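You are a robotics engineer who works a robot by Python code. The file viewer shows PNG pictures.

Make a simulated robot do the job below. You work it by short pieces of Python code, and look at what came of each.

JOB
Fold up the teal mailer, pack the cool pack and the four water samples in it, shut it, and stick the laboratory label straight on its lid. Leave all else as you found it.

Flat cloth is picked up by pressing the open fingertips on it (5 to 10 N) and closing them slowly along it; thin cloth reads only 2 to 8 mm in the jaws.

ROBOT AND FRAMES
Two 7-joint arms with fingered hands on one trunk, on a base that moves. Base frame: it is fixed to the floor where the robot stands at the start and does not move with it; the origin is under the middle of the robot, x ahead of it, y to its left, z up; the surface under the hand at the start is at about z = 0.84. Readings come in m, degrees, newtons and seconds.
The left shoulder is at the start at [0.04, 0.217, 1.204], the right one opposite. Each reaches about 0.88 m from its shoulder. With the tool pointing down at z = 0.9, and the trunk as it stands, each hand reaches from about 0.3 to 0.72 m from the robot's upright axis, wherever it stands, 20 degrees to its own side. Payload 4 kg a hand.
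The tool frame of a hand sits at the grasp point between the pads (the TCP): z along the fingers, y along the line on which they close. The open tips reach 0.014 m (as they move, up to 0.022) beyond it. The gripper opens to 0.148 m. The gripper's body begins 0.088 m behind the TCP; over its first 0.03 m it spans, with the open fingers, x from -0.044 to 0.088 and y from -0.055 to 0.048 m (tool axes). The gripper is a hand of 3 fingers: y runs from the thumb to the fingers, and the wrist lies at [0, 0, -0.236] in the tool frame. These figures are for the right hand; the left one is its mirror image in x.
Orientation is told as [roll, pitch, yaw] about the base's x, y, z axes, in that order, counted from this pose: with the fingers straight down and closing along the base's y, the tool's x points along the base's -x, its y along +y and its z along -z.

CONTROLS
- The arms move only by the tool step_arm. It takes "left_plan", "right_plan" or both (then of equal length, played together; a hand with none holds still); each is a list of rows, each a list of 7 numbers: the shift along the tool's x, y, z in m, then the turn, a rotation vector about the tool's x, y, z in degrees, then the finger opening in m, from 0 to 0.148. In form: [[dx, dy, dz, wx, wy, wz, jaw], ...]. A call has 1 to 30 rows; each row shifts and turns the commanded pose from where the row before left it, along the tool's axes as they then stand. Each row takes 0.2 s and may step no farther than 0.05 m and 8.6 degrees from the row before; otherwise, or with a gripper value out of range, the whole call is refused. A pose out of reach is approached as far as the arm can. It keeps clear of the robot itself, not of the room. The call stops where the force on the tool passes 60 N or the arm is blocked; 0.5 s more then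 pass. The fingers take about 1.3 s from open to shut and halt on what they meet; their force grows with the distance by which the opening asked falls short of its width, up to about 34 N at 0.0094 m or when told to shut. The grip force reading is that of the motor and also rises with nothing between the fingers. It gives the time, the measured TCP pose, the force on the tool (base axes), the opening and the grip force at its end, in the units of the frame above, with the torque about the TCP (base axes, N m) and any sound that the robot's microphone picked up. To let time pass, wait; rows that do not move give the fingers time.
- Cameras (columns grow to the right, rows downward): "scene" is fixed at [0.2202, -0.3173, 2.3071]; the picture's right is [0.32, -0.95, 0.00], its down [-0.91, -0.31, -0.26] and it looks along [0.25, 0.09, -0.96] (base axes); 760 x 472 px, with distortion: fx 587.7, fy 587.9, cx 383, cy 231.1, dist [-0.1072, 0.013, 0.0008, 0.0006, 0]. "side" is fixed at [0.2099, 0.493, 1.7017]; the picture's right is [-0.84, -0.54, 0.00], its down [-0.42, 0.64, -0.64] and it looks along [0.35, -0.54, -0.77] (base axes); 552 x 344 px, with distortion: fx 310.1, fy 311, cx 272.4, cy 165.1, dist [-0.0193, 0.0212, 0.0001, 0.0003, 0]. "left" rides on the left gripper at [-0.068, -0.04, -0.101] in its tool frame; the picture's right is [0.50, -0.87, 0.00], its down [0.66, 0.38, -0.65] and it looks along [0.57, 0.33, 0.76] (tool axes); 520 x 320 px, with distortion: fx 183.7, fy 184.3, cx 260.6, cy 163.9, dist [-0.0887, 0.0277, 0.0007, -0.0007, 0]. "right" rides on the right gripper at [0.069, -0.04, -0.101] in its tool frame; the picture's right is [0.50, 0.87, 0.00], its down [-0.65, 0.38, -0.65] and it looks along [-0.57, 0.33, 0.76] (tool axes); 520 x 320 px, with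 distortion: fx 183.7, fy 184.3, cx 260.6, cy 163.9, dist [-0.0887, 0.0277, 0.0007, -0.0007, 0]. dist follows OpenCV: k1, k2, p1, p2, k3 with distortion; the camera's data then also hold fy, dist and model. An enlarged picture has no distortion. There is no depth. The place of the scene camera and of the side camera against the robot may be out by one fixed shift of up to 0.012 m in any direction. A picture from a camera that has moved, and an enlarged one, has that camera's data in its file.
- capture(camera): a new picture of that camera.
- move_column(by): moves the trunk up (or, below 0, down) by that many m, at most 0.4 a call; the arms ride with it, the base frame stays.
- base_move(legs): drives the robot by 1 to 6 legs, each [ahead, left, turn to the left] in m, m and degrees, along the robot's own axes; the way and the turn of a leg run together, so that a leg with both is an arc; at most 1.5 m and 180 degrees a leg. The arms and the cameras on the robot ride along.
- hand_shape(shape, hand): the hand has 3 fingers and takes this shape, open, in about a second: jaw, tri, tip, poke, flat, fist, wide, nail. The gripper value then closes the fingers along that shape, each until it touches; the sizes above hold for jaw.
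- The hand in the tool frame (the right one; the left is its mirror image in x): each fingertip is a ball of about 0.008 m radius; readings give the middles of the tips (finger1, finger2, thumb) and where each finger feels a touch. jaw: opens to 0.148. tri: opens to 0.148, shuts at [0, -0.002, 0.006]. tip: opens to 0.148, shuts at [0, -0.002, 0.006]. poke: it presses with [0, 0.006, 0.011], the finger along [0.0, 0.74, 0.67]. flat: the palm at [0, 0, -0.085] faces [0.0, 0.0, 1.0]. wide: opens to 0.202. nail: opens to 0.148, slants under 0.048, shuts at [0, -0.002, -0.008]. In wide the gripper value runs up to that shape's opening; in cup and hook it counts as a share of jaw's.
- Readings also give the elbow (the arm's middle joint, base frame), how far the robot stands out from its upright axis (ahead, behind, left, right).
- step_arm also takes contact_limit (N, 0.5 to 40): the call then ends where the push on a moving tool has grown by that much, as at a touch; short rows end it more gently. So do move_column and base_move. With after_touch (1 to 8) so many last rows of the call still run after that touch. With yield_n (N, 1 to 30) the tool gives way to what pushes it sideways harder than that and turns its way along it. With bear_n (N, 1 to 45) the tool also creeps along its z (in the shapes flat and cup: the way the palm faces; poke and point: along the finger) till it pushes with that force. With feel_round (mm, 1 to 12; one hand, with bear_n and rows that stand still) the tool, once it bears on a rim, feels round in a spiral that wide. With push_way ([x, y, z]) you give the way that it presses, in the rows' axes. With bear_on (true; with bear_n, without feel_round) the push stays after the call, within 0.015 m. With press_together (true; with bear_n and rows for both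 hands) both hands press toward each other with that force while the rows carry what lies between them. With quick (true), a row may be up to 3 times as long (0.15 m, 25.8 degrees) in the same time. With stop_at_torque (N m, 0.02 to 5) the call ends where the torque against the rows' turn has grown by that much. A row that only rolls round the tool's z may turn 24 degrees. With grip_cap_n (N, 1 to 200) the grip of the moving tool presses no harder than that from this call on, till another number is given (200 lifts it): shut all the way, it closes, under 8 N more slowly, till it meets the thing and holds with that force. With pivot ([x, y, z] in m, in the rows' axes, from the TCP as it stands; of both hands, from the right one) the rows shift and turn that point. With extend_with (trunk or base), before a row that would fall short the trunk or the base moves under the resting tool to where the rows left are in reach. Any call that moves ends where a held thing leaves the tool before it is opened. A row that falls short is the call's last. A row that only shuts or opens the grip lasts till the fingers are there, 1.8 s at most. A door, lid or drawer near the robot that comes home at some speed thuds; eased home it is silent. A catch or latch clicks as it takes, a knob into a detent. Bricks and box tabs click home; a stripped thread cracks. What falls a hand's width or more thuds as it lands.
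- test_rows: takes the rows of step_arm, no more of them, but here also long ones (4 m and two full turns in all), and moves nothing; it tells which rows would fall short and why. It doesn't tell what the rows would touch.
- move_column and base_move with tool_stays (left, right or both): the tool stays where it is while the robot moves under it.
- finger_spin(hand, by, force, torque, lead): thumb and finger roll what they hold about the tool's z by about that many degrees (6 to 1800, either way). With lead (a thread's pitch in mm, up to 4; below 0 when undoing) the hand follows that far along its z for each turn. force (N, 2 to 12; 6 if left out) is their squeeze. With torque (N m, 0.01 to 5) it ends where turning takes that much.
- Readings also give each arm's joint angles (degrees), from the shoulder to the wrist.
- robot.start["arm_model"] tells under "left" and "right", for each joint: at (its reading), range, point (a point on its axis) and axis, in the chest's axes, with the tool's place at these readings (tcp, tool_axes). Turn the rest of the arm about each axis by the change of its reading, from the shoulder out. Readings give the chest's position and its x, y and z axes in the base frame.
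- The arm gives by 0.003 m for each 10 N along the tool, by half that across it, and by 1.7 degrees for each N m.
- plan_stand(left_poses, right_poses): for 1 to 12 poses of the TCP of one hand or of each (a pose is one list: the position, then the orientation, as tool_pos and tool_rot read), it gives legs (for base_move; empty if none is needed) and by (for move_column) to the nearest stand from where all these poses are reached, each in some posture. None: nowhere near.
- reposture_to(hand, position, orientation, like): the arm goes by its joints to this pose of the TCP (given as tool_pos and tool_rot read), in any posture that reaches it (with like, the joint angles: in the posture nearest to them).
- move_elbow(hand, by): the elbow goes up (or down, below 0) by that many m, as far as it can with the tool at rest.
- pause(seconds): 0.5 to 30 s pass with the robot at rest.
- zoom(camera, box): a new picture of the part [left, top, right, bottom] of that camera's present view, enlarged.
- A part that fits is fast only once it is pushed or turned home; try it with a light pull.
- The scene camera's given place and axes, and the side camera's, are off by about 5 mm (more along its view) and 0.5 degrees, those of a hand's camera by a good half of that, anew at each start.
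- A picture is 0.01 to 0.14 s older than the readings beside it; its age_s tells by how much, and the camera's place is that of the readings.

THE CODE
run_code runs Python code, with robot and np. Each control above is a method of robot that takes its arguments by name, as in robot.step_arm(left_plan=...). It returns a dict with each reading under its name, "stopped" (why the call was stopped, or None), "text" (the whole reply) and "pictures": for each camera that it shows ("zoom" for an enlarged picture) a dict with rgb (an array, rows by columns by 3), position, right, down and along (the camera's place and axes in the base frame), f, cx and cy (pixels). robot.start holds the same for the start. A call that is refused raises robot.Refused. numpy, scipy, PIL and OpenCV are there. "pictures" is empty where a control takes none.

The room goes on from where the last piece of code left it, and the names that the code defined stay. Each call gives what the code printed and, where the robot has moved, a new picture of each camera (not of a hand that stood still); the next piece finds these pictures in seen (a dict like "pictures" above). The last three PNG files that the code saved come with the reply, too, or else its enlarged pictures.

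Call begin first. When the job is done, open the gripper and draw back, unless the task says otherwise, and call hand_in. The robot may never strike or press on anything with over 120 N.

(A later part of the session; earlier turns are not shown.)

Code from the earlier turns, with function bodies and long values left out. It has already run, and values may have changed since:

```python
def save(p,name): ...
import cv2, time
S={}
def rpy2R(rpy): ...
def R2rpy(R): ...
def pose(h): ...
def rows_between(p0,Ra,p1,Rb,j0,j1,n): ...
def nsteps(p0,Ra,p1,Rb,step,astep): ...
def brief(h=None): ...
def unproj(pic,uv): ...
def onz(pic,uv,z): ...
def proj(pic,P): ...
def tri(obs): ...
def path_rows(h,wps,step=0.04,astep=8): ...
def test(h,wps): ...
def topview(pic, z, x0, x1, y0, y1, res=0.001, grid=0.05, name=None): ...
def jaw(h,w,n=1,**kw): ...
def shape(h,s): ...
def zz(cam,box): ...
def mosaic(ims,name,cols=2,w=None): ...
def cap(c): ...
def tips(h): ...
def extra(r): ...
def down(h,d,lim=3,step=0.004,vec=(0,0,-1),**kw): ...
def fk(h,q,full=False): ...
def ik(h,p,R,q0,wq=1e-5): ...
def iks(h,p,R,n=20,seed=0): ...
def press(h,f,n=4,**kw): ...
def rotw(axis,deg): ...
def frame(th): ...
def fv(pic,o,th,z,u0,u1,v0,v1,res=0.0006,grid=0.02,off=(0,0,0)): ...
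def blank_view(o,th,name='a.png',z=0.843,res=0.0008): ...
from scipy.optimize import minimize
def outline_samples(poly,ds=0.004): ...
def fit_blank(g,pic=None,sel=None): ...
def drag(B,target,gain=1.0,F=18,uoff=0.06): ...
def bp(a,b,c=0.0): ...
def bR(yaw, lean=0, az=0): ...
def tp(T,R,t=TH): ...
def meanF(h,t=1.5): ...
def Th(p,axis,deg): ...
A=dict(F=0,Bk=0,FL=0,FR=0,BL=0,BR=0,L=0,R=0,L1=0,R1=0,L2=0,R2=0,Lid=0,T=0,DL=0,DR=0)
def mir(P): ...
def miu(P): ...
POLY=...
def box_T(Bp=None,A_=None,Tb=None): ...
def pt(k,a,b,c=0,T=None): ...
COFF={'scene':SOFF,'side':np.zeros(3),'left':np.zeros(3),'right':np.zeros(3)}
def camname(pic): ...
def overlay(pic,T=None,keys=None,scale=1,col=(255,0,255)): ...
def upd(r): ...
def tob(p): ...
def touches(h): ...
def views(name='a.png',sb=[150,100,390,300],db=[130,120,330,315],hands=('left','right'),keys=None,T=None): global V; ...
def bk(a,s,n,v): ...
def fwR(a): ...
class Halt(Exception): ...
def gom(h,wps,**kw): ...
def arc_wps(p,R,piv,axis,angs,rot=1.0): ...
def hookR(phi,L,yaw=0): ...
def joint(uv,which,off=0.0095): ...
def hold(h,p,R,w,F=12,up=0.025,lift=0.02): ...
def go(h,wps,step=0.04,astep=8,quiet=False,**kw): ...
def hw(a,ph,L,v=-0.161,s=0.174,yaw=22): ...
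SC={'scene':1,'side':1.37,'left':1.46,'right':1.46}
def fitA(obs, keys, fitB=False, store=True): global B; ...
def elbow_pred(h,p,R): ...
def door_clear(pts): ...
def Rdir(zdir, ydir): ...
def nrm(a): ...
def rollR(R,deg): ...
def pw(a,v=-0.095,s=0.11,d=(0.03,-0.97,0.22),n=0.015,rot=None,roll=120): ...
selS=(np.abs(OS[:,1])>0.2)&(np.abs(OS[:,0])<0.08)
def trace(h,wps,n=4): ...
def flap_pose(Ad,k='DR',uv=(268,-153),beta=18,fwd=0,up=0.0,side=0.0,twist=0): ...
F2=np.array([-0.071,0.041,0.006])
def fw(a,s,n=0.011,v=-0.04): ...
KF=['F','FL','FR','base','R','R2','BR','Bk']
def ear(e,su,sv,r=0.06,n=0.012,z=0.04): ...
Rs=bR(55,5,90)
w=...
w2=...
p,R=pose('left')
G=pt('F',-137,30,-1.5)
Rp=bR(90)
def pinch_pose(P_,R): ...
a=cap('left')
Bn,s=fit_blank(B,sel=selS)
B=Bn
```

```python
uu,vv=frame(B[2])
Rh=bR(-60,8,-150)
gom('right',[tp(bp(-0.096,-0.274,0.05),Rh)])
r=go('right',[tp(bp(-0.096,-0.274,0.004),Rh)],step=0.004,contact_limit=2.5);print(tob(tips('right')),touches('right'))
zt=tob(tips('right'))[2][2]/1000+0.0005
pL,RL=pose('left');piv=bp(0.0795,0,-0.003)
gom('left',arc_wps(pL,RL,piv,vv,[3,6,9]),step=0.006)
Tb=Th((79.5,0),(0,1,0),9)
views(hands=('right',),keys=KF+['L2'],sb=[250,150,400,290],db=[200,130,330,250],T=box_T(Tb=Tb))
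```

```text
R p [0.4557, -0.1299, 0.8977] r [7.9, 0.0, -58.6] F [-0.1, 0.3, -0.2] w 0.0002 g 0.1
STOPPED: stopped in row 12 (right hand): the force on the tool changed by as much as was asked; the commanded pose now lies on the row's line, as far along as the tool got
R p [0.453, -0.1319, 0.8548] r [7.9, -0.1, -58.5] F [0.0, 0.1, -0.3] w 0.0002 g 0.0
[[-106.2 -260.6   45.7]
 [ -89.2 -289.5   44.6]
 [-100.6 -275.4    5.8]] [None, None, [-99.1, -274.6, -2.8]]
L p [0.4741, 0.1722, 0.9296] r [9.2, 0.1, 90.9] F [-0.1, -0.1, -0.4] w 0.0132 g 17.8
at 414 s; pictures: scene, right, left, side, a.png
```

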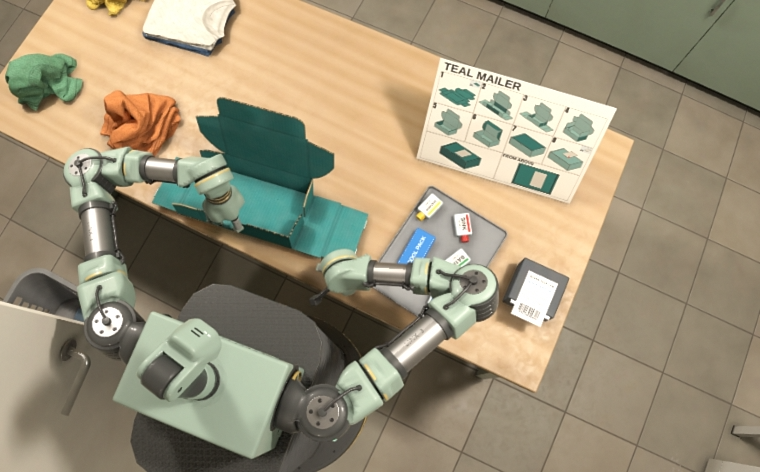

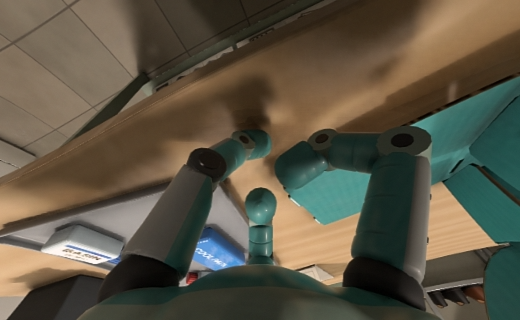

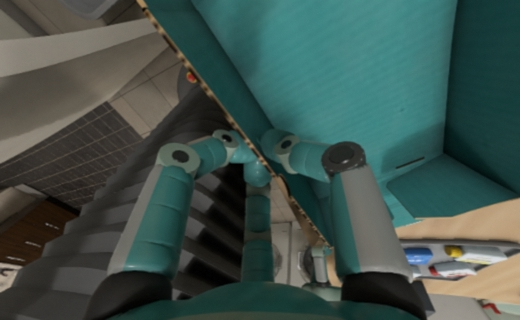

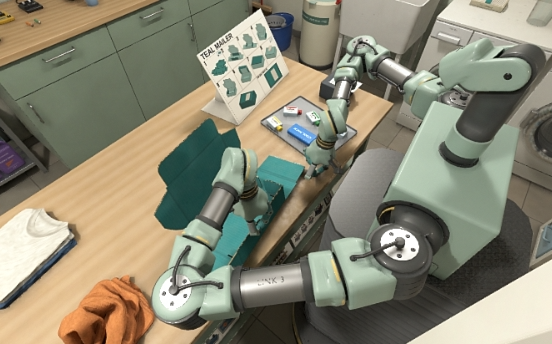

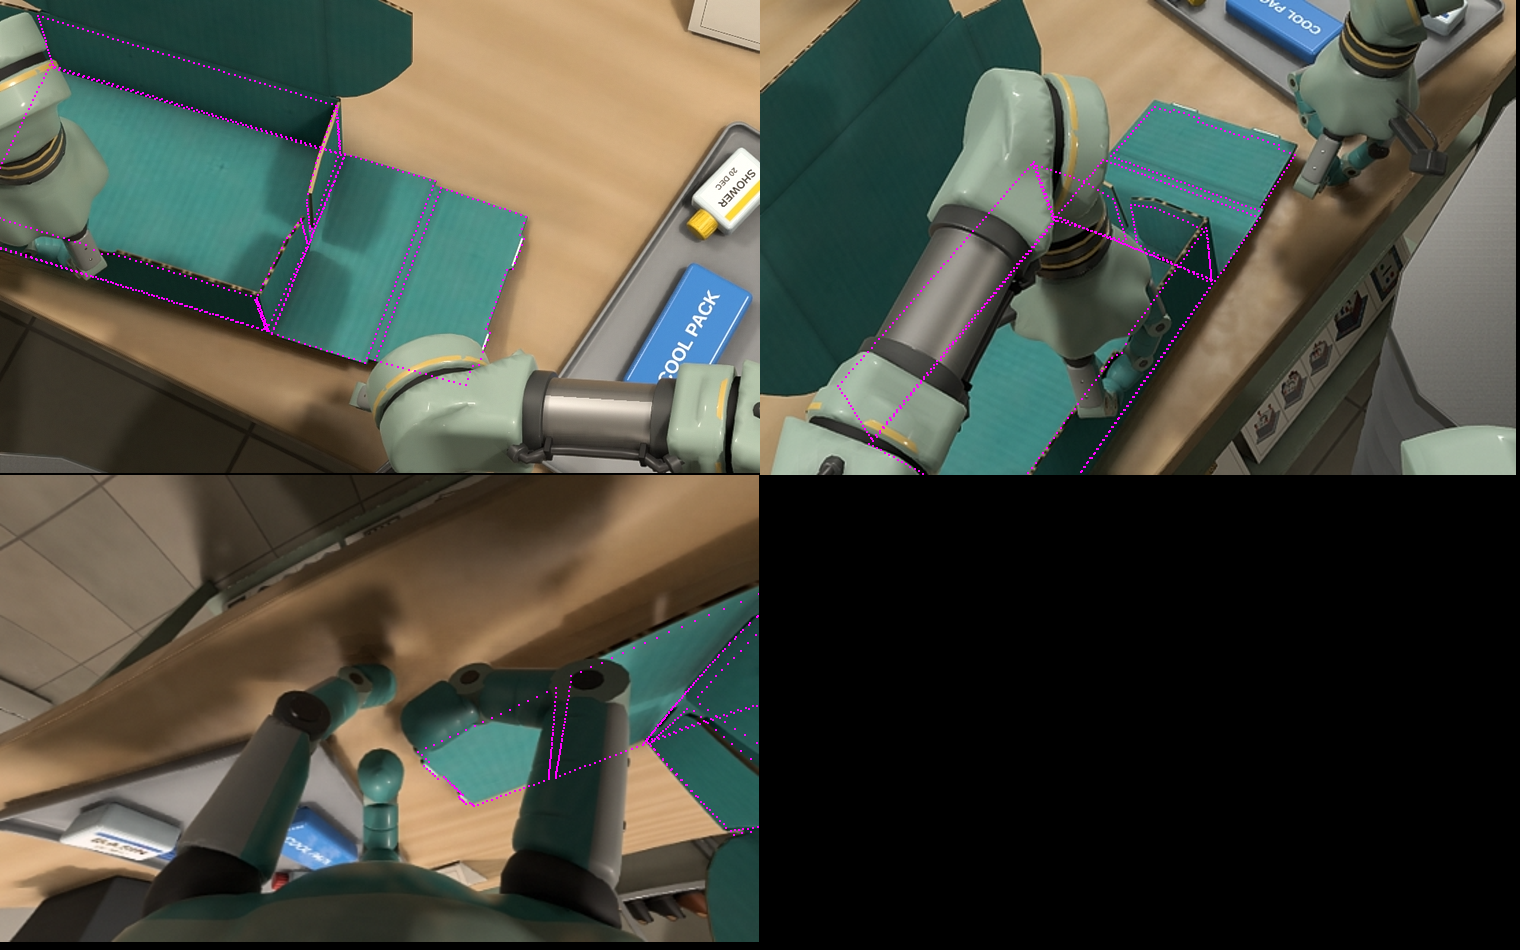

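```python
gom('left',arc_wps(pL,RL,piv,vv,[7.7]),step=0.006)
gom('right',[tp(bp(-0.058,-0.257,0.0088),Rh)],step=0.005,contact_limit=3);print(tob(tips('right')),touches('right'))
a=zz('right',[150,60,420,230])
gom('left',arc_wps(pL,RL,piv,vv,[5,2.5,0.5]),step=0.006)
p,R=pose('left')
gom('left',[(p+[-0.004,0,0],None,0.04,6)])
gom('left',[(p+[-0.004,0,0.05],None,0.045)])
b=zz('right',[150,60,420,230]);mosaic([a,b],'b.png')
Bn,s=fit_blank(B,sel=selS);print(B,Bn,s)
views(hands=(),keys=KF+['L2'],sb=[150,120,400,300],db=[130,120,330,320])
```

```text
L p [0.4705, 0.1718, 0.9287] r [8.2, -0.4, 90.9] F [0.3, -0.3, -1.1] w 0.0132 g 18.0
R p [0.4918, -0.1134, 0.8548] r [8.4, -0.1, -58.9] F [-0.4, -0.3, 0.2] w 0.0002 g 0.1
[[ -67.1 -243.1   45.7]
 [ -50.3 -272.3   44.6]
 [ -61.4 -257.9    5.8]] []
L p [0.46, 0.1746, 0.9076] r [0.9, -0.2, 90.5] F [-1.3, 1.0, 0.1] w 0.0132 g 18.3
L p [0.4558, 0.1732, 0.9059] r [1.2, -0.1, 90.4] F [0.7, -1.1, 0.0] w 0.04 g 0.1
L p [0.4539, 0.1734, 0.9594] r [1.0, -0.2, 90.5] F [-0.3, -0.1, 0.6] w 0.0458 g 0.1
[0.548  0.1475 1.3875] [0.5484 0.1533 3.1351] 0.6
at 423 s; pictures: scene, right, left, side, b.png, a.png
```

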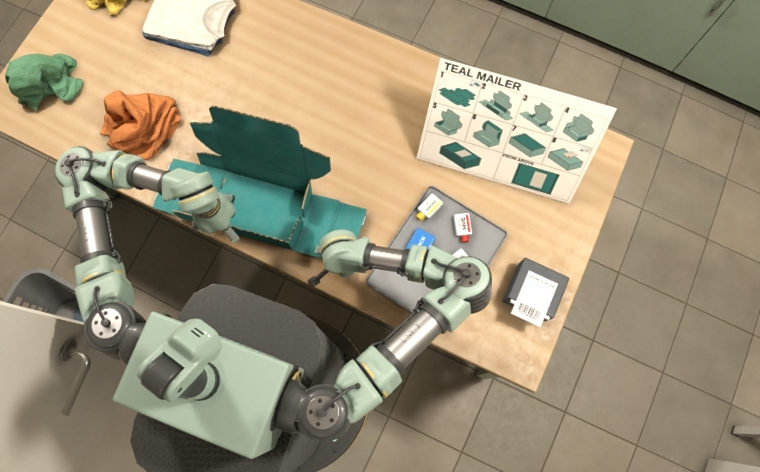

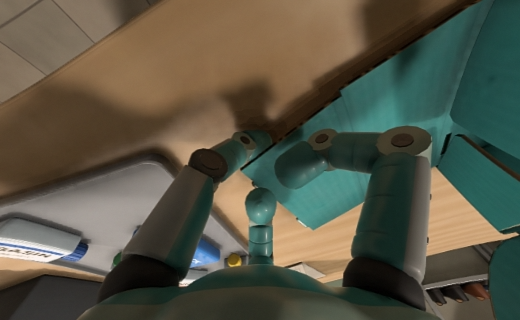

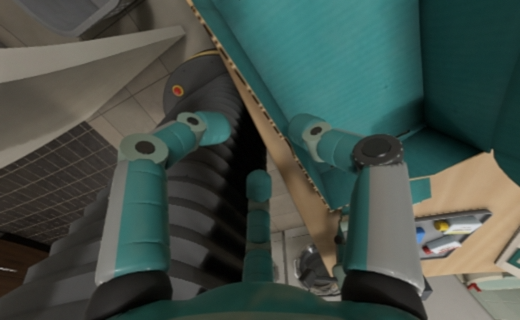

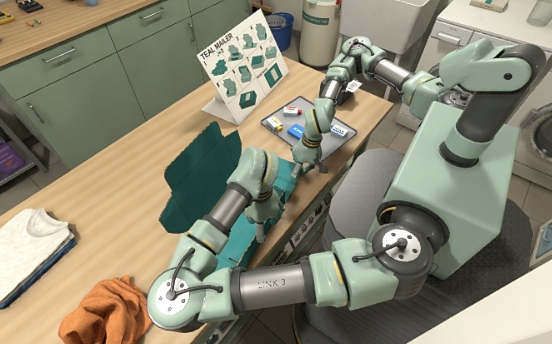

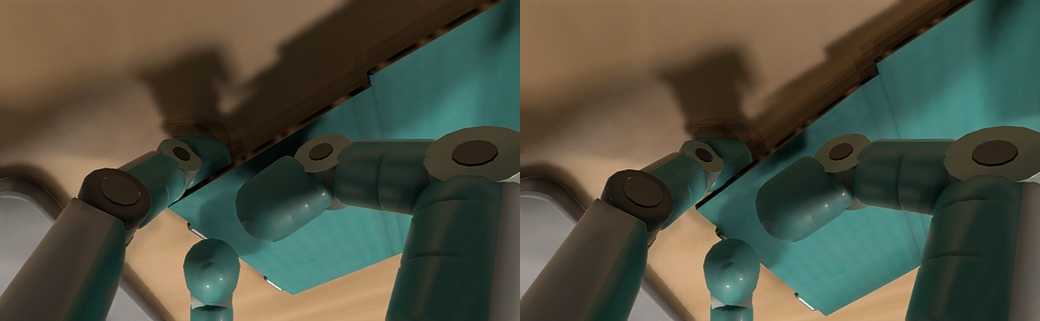

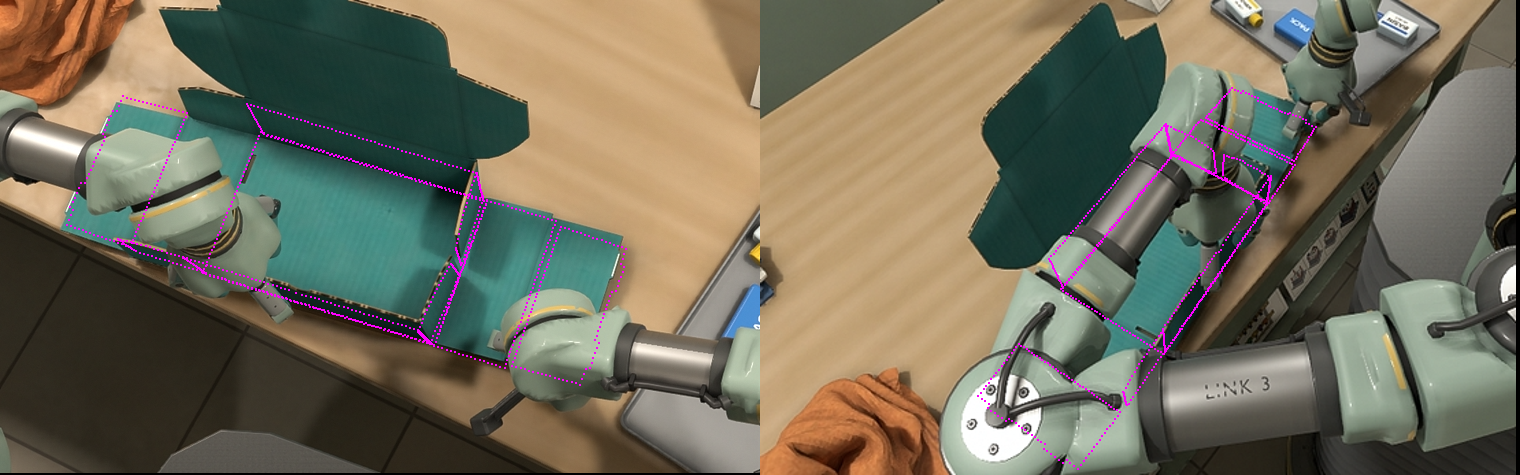

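```python
B=np.array([0.5484,0.151,3.0])
gom('left',[(bp(-0.02,0.06,0.11),bR(120,6,90),0.04)])
hold('left',bp(0.0,0.078),bR(120,6,90),0.04,F=25,lift=0,up=0.04)
Bn,s=fit_blank(B,sel=selS);print(B,Bn,s);B=Bn
print(tob(tips('right')),touches('right'))
views(hands=('right',),keys=KF+['L2'],sb=[150,120,400,300],db=[130,120,330,320])
```

```text
L p [0.5282, 0.2119, 0.9521] r [3.1, 4.8, 123.1] F [0.4, -0.3, 0.8] w 0.0392 g 0.1
touch []
L p [0.5486, 0.2276, 0.8553] r [1.7, 5.7, 123.2] F [2.9, 2.9, 16.0] w 0.0357 g 0.0
left_touch: [-, -, [-0.0047, -0.0196, 0.0109]] | right_touch: [-, -, [0.0007, 0.0006, 0.0029]] | left joints allow a turn about the tool's z of: [250.0, -130.0]
[0.5484 0.151  3.    ] [0.5504 0.1522 3.9734] 0.48
[[ -80.4 -244.4   45.7]
 [ -65.  -274.3   44.6]
 [ -75.5 -259.5    5.8]] [None, None, [-76.1, -259.9, 9.0]]
at 430 s; pictures: scene, left, side, a.png
```

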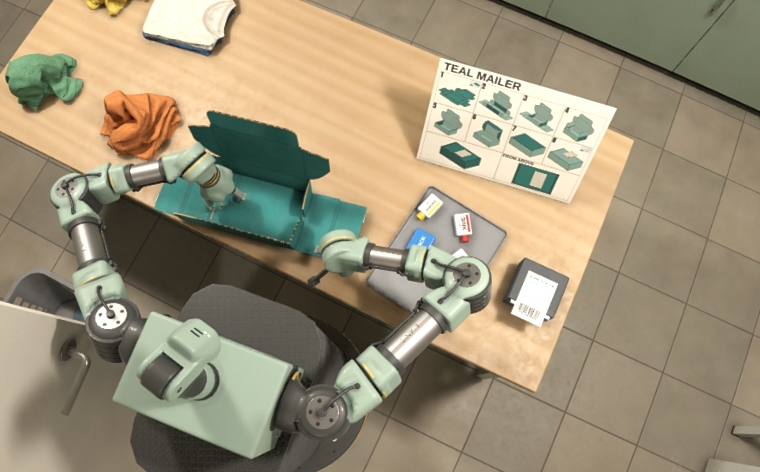

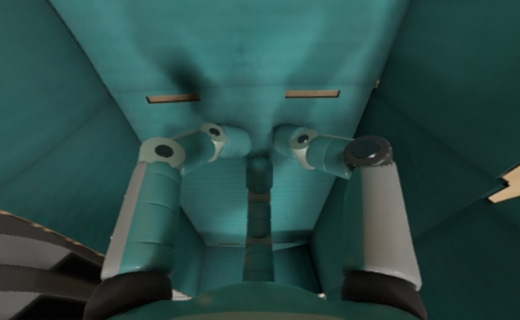

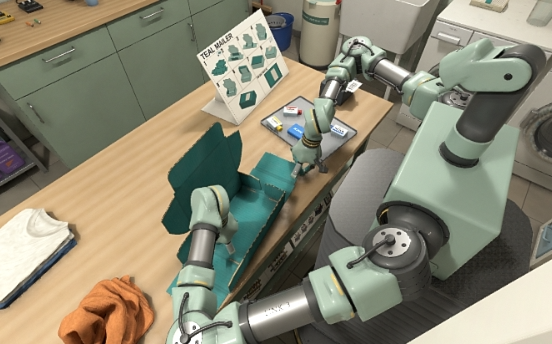

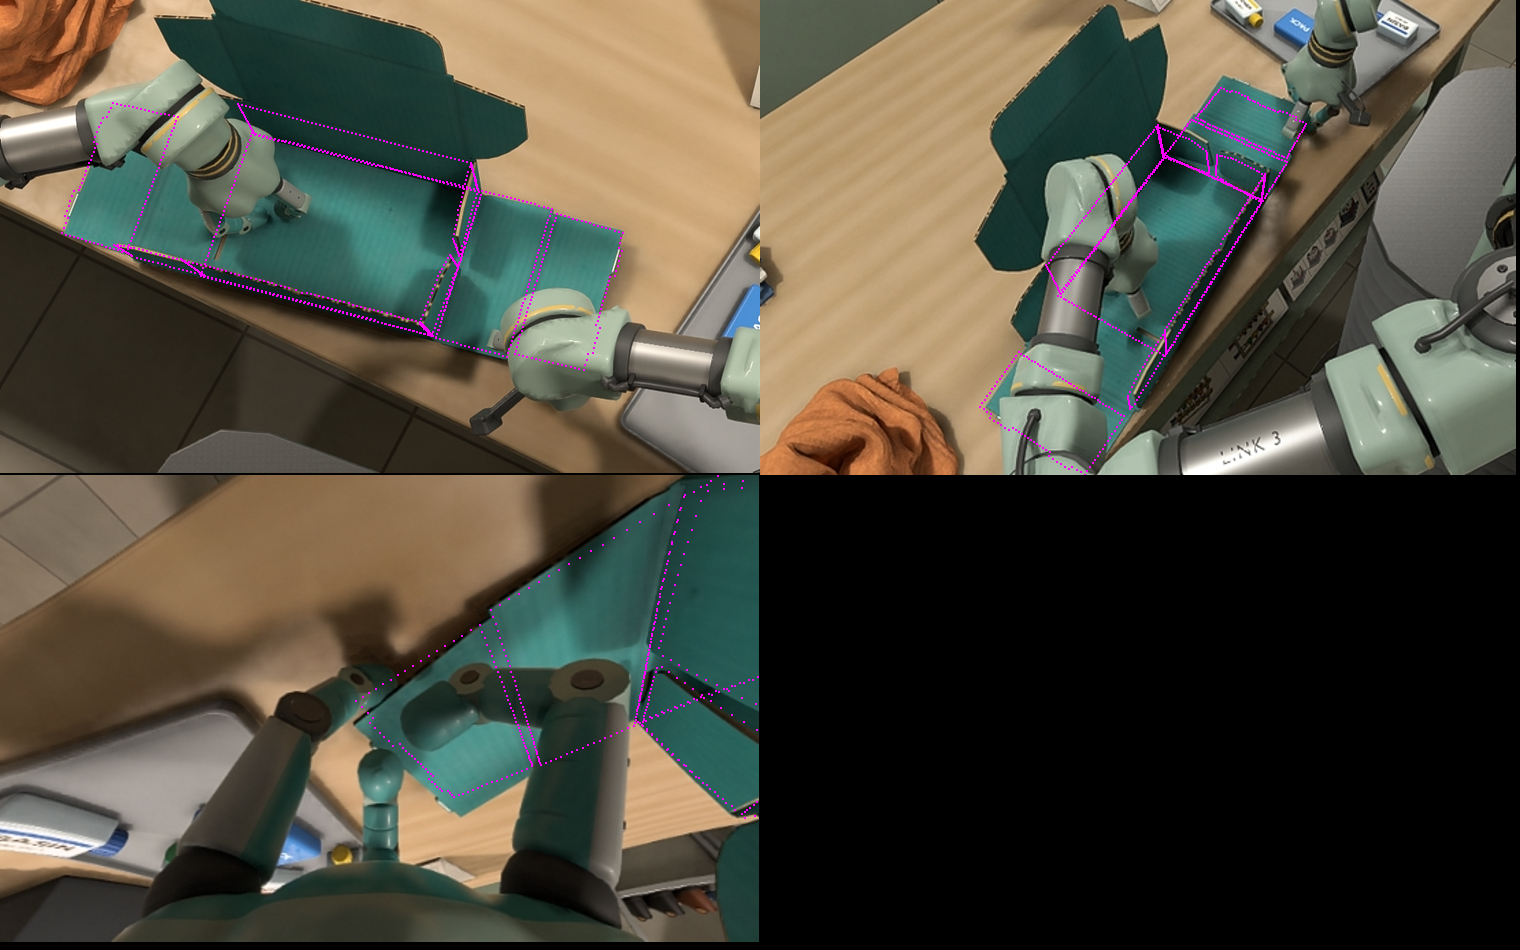

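```python
press('left',25,bear_on=True);print(tob(tips('left')))
gom('right',[tp(bp(-0.055,-0.258,0.0095),Rh)],step=0.004,contact_limit=5);print(tob(tips('right')),touches('right'))
def sd(a,s,n,u_,sv=-1):
    a=np.radians(a);return bp(u_,sv*(0.124+s*np.cos(a)+n*np.sin(a)),-0.0015+s*np.sin(a)-n*np.cos(a))
w=[tp(sd(13,0.136,0.011,-0.053),bR(-40,8,-130)),tp(sd(18,0.137,0.011,-0.048),bR(-20,6,-110)),tp(sd(26,0.137,0.011,-0.04),bR(-5,4,-95))]
gom('right',w,step=0.006,astep=5,contact_limit=6);print(tob(tips('right')),touches('right'),meanF('right'))
A.update(R=20,R1=5,R2=5)
KR=['F','FR','base','R','R2','BR','Bk']
views(hands=('right','left'),keys=KR,sb=[250,150,400,290],db=[200,130,330,250])
```

```text
L p [0.5449, 0.2237, 0.8581] r [1.7, 5.5, 123.0] F [-2.8, -0.7, 28.9] w 0.0388 g 0.0
left_touch: [[-0.0246, 0.0071, 0.0137], -, [-0.0047, -0.0282, 0.0135]] | right_touch: [-, -, [-0.001, 0.0012, -0.0026]] | left joints allow a turn about the tool's z of: [250.0, -130.0]
[[-22.7  85.8   8.1]
 [ -1.7  43.1  13.2]
 [ 22.2  84.1   8.5]]
R p [0.5077, -0.1118, 0.8573] r [8.3, 0.0, -58.5] F [-3.2, -1.5, -0.6] w 0.0002 g 0.1
[[ -64.8 -244.    48.3]
 [ -49.1 -273.7   47.1]
 [ -61.5 -260.8    6.8]] [None, None, [-70.9, -268.2, 24.0]]
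R p [0.5305, -0.1033, 0.8947] r [4.2, 0.3, -1.1] F [-0.2, -1.3, 0.1] w 0.0002 g 0.0
[[ -53.1 -245.5   85.4]
 [ -19.7 -248.4   84. ]
 [ -37.6 -252.6   44.7]] [None, None, [-39.6, -264.6, 64.7]] [-0.8 -1.6  0. ]
at 439 s; pictures: scene, right, left, side, a.png
```

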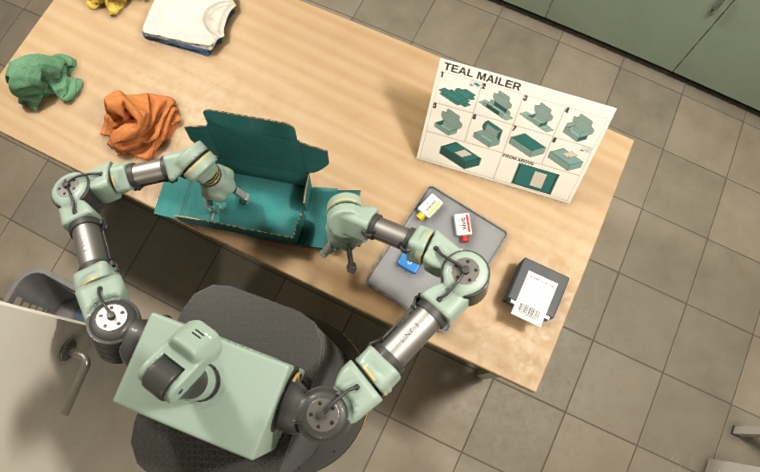

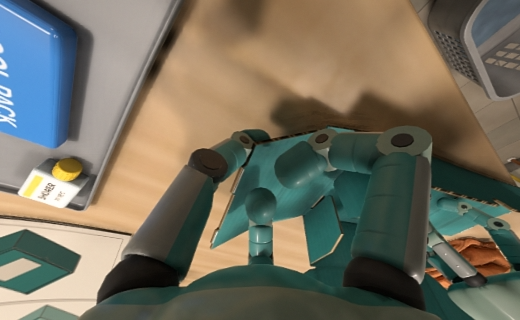

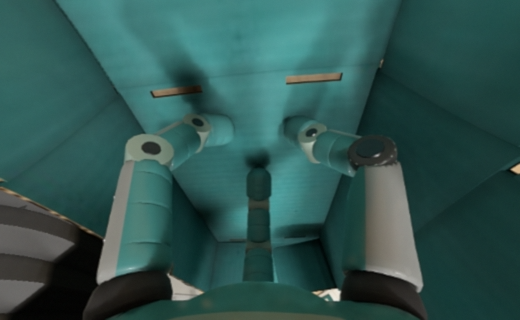

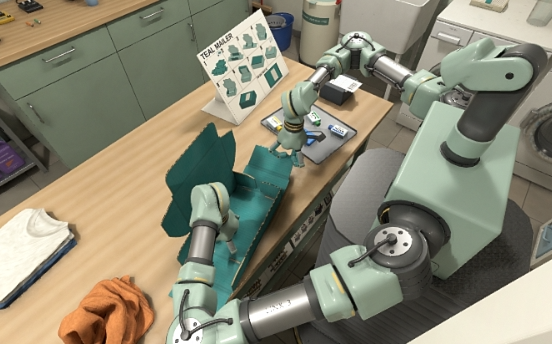

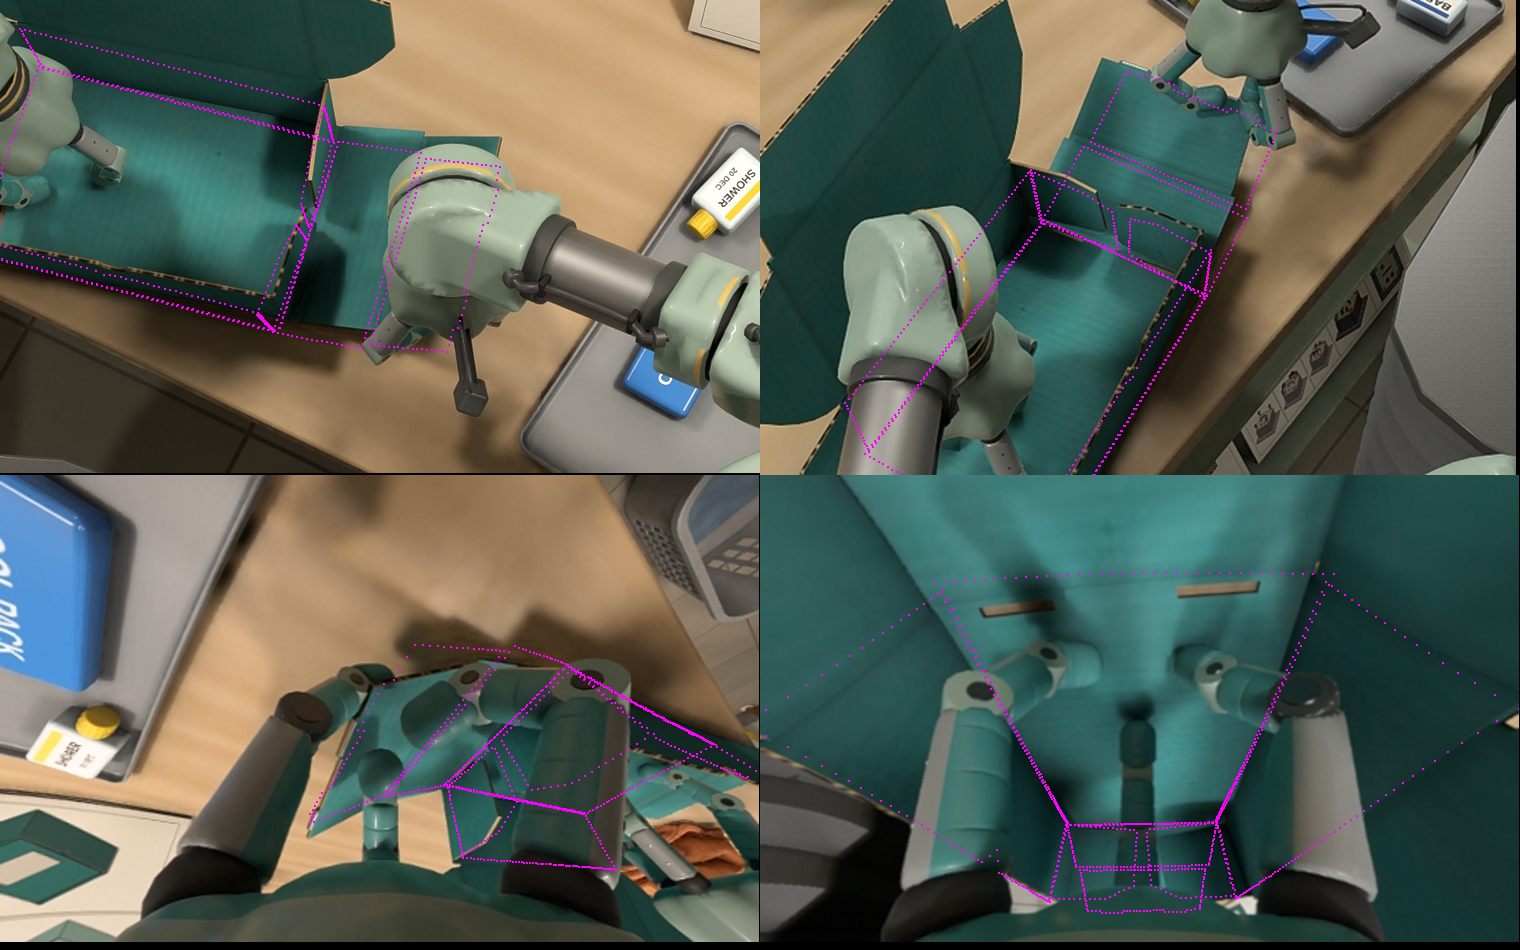

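```python
def cls(pic):
    im=np.asarray(pic['rgb']).astype(float);r,g,b=im[...,0],im[...,1],im[...,2]
    t=(g-r)/(g+r+6)
    teal=(t>0.17)&(b>0.7*g)&(b<1.15*g)
    back=(t<0.02)&(r>b*1.15)
    return teal*1.0-back*1.0
PP={k:np.array([[a/1000,b/1000,0,1] for a,b in POLY[k]]) for k in POLY}
def render(pic,T,shape_):
    m=np.zeros(shape_,np.uint8);off=COFF[camname(pic)]
    for k in POLY:
        for dz in(0,-0.003):
            Q=((PP[k]+[0,0,dz,0])@T[k].T)[:,:3]-off-pic['position']
            uv=np.stack([Q@pic['right'],Q@pic['down']],1)/(Q@pic['along'])[:,None]*pic['f']+[pic['cx'],pic['cy']]
            cv2.fillPoly(m,[np.round(uv*16).astype(np.int32)],255,cv2.LINE_AA,4)
    return m
def fitS(keys=(),fitB=True,cams=('scene',),store=True,maxfev=500):
    global B
    C={c:cls(V[c]) for c in cams};keys=list(keys);n=len(keys)
    def un(x): return (B+x[n:]*[0.001,0.001,0.3] if fitB else B),dict(zip(keys,np.array([A[k] for k in keys])+x[:n]))
    def f(x):
        T=box_T(*un(x));return -sum((render(V[c],T,C[c].shape)*C[c]).sum() for c in cams)/255
    x=np.zeros(n+(3 if fitB else 0))
    for st in(5,1.5):
        s=minimize(f,x,method='Nelder-Mead',options=dict(initial_simplex=x+np.vstack([np.zeros(len(x)),np.eye(len(x))*st]),xatol=0.1,fatol=2,maxfev=maxfev));x=s.x
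    Bn,a=un(x);print('B',Bn.round(4),{k:round(float(v),1) for k,v in a.items()})
    if store: B=Bn;A.update({k:float(v) for k,v in a.items()})
def snap(sb=[150,80,400,290],db=[130,100,310,300],hands=()):
    global V
    V={'scene':zz('scene',sb),'side':zz('side',db)}
    for h in hands: V[h]=cap(h)
def show(name='a.png',keys=None,T=None): mosaic([overlay(V[k],T,keys,scale=SC[k]) for k in V],name)
B[2]=7.0;snap(hands=('right','left'));t0=time.time();fitS(['Bk','R','F']);print(time.time()-t0);show()
print(tob(tips('right')))
```

```text
B [0.5569 0.15   7.243 ] {'Bk': 85.5, 'R': 23.0, 'F': 86.5}
1.6508336067199707
[[ -73.2 -238.9   85.4]
 [ -39.9 -243.6   84. ]
 [ -58.1 -246.7   44.8]]
at 439 s; pictures: a.png
```

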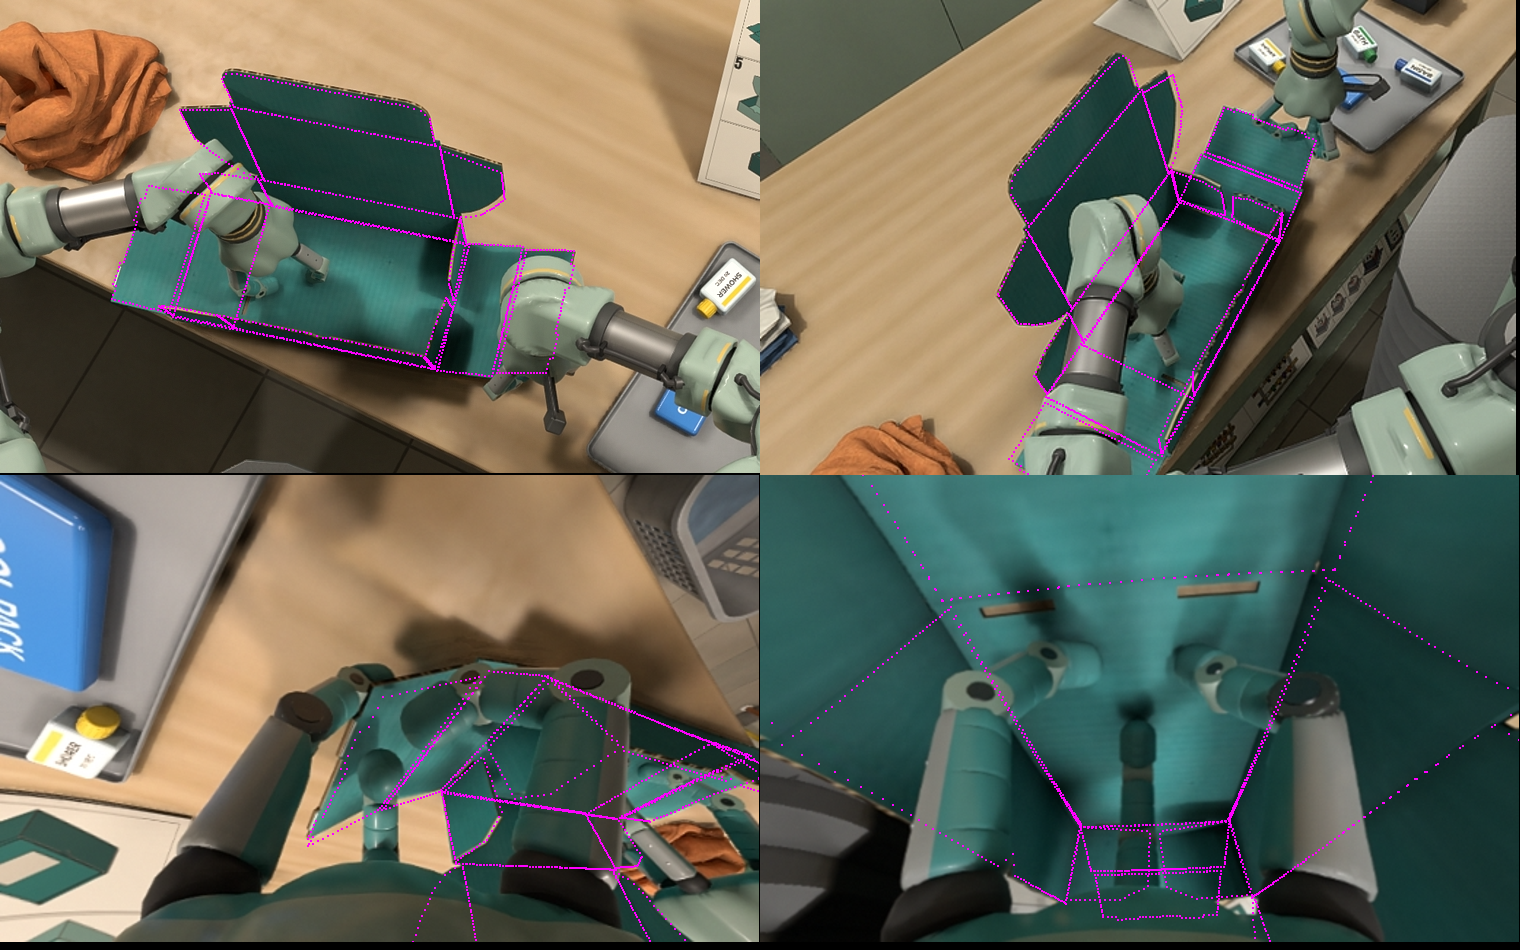

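```python
Rh=bR(0,8,-90)
w=[tp(sd(a_,s_,0.011,u_),Rh) for a_,s_,u_ in[(32,0.139,-0.052),(42,0.140,-0.044),(52,0.140,-0.036),(62,0.140,-0.028),(72,0.140,-0.02),(82,0.140,-0.012),(90,0.139,-0.008)]]
gom('right',w,step=0.008,astep=5,contact_limit=6);print(tob(tips('right')),touches('right'),meanF('right'))
A.update(R=83,R1=6,R2=6)
snap(hands=('right','left'));fitS(['Bk']);snap([250,150,400,290],[190,120,320,240],hands=('right','left'));show(keys=KR)
```

```text
R p [0.5669, 0.0097, 0.9834] r [7.5, 0.0, 7.1] F [-0.4, -0.4, 0.2] w 0.0002 g 0.0
[[ -24.1 -135.7  174.3]
 [   9.5 -135.7  173.1]
 [  -7.9 -139.1  133.5]] [None, None, [-8.1, -132.7, 134.2]] [-0.1 -1.2  0.1]
B [0.5574 0.1507 7.5227] {'Bk': 85.6}
at 448 s; pictures: scene, right, side, a.png
```

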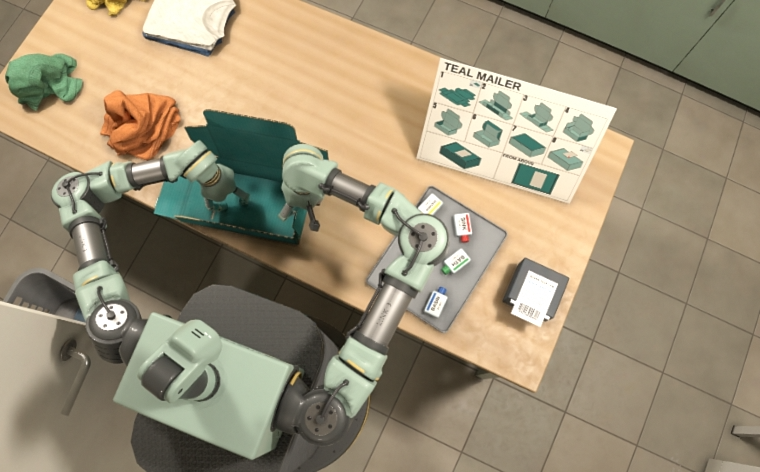

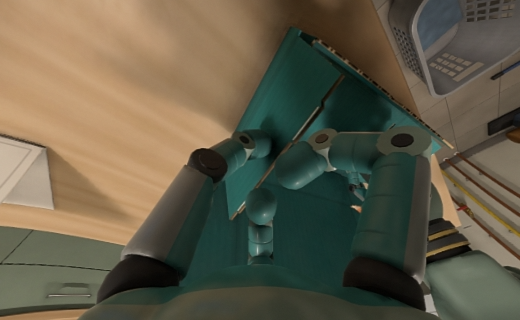

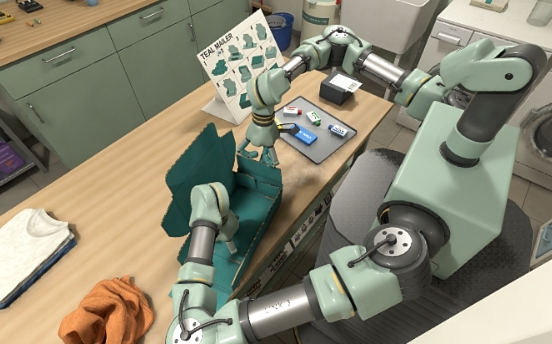

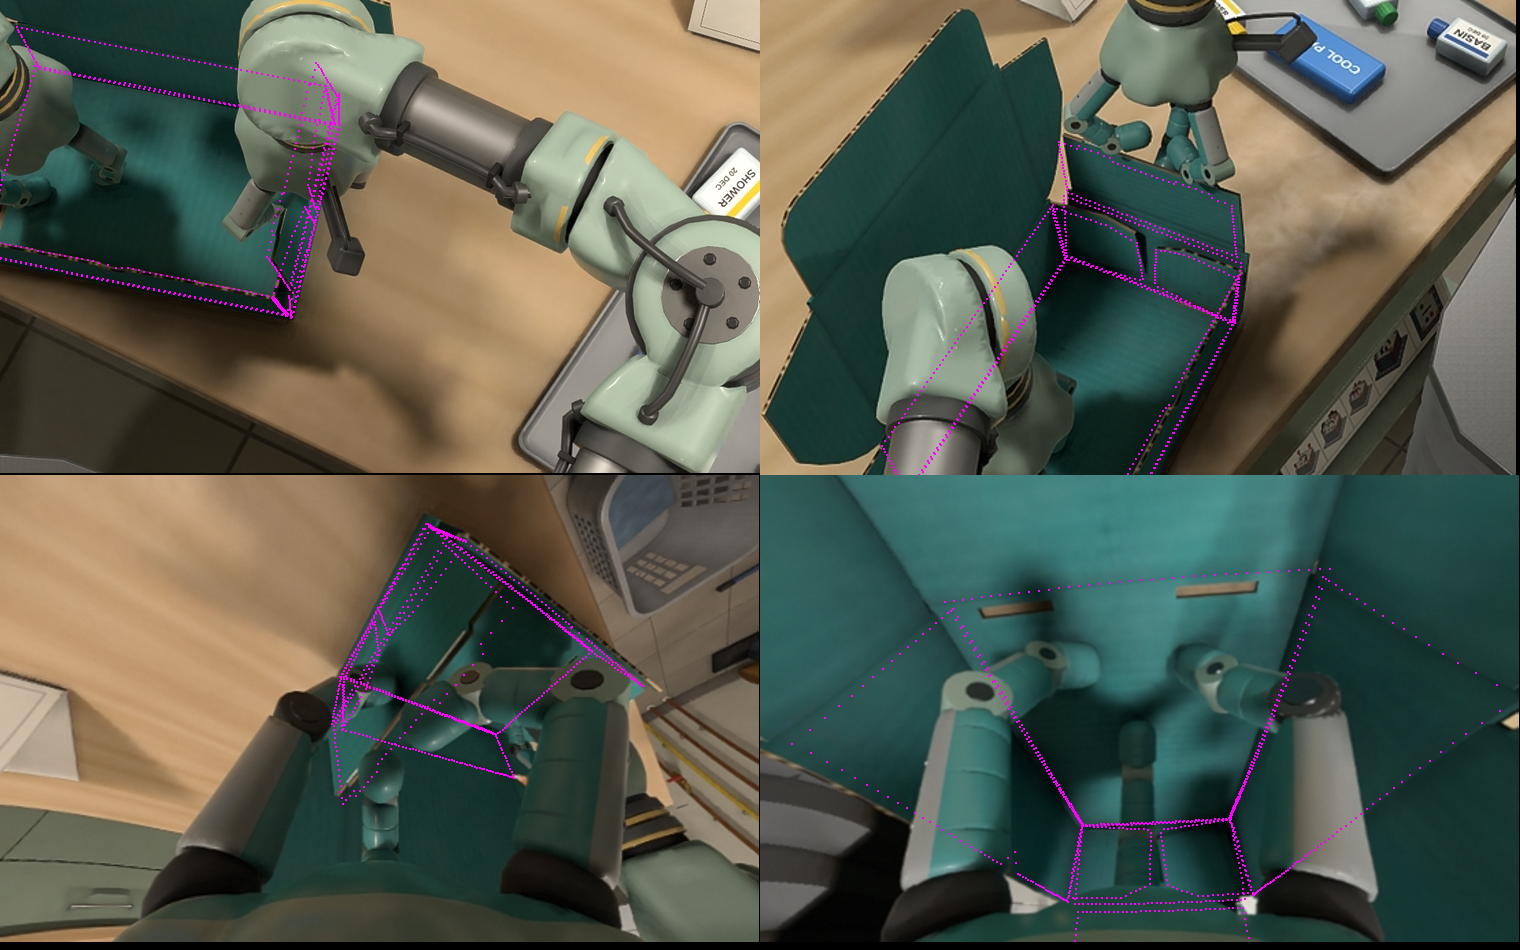

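```python
def rl(phi,rho=0.062,n=0.012,u_=-0.005,sv=-1):
    f=np.radians(phi);return bp(u_,sv*(0.121-rho*np.sin(f)+n*np.cos(f)),0.073+rho*np.cos(f)+n*np.sin(f))
w=[tp(rl(f_,r_),Rh) for f_,r_ in[(10,0.064),(25,0.063),(40,0.062)]]
gom('right',w,step=0.006,contact_limit=8);print(tob(tips('right'))[2],touches('right'),meanF('right'))
a=zz('side',[190,120,320,240])
w=[tp(rl(f_,r_),Rh) for f_,r_ in[(52,0.061),(65,0.060)]]
gom('right',w,step=0.006,contact_limit=8);print(tob(tips('right'))[2],touches('right'),meanF('right'))
A.update(R=90,R1=40,R2=25)
snap([250,150,400,290],[190,120,320,240],hands=('right','left'));show(keys=KR);mosaic([a,V['side']],'b.png')
```

```text
R p [0.5631, 0.0552, 0.9763] r [8.0, 0.1, 7.5] F [-0.1, -3.3, 0.7] w 0.0002 g 0.1
[ -7.1 -95.9 127.6] [None, None, [-10.2, -92.3, 118.1]] [ 0.4 -1.8  0.1]
R p [0.5638, 0.0756, 0.9536] r [8.1, -0.2, 6.9] F [0.0, -2.0, 2.2] w 0.0002 g 0.1
[ -3.1 -74.9 104.3] [None, None, [-7.9, -71.0, 95.8]] [ 0.4 -0.9  2.2]
at 455 s; pictures: scene, right, side, a.png, b.png
```

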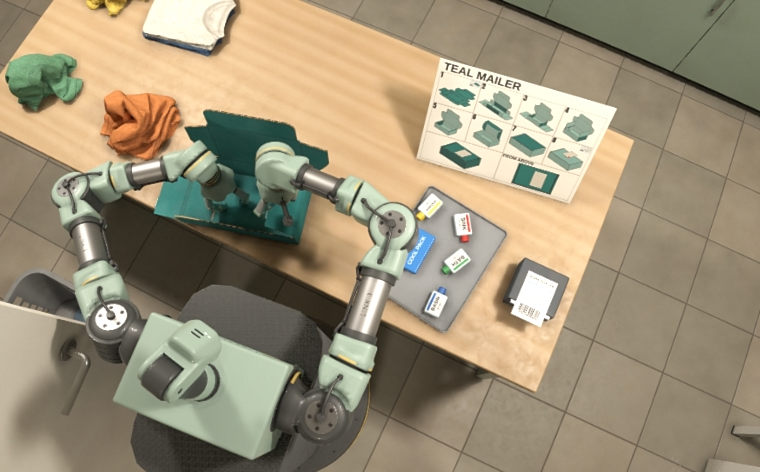

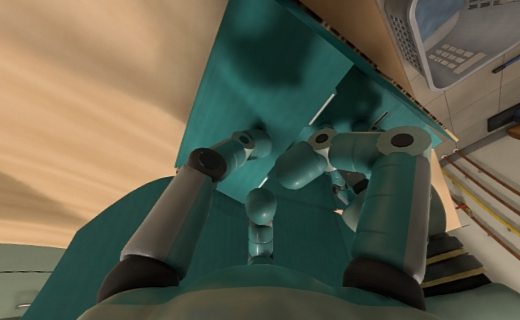

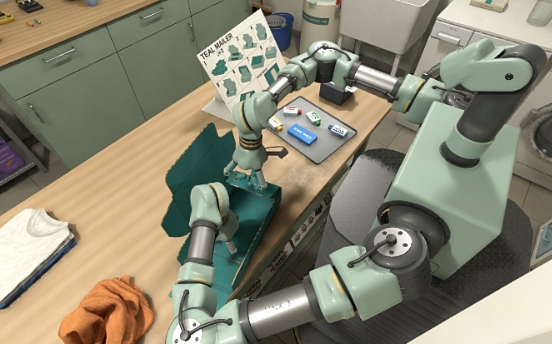

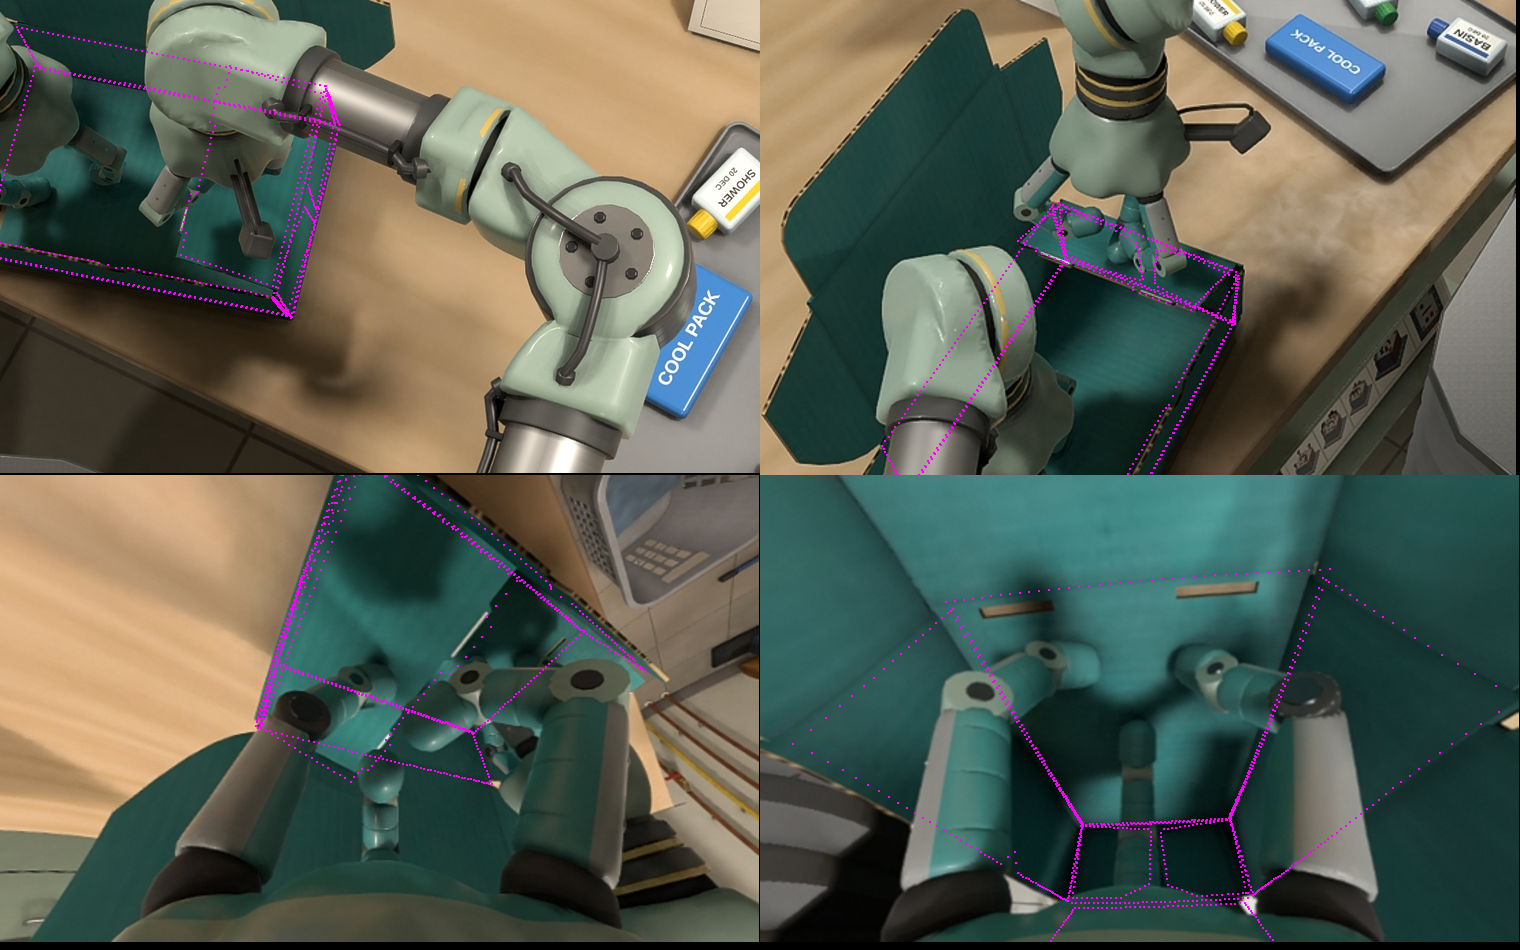

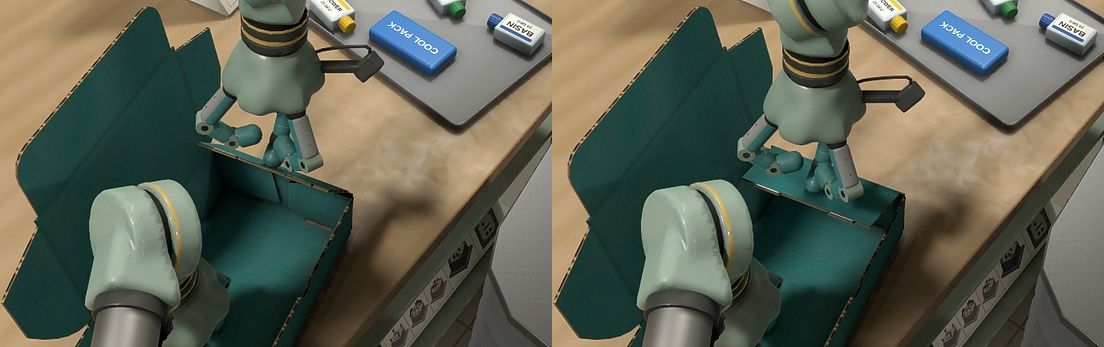

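```python
Rh2=bR(0,0,-90)
w=[tp(rl(80,0.060),Rh),tp(rl(95,0.061),bR(0,4,-90)),tp(rl(112,0.062),Rh2)]
gom('right',w,step=0.006,contact_limit=8);print(tob(tips('right'))[2],touches('right'),meanF('right'))
a=zz('side',[190,120,320,240])
w=[tp(rl(f_,0.061),Rh) for f_ in(90,70,50)]+[tp(bp(-0.005,-0.125,0.135),Rh),tp(bp(-0.005,-0.17,0.15),Rh),tp(bp(-0.02,-0.24,0.18),Rh)]
gom('right',w,step=0.012)
A.update(R=62,R1=40,R2=20)
snap([250,150,400,290],[190,120,320,240],hands=('right','left'));show(keys=KR);mosaic([a,V['side']],'b.png')
```

```text
R p [0.5609, 0.0885, 0.9106] r [-0.2, -0.3, 7.9] F [-0.6, 0.5, 2.4] w 0.0002 g 0.1
[ -4.3 -62.6  61.3] [None, None, [-5.0, -61.2, 53.0]] [0.6 0.3 2. ]
R p [0.5696, -0.0951, 1.0266] r [7.9, 0.3, 7.3] F [0.2, -1.2, -0.6] w 0.0002 g 0.1
at 464 s; pictures: scene, right, side, a.png, b.png
```

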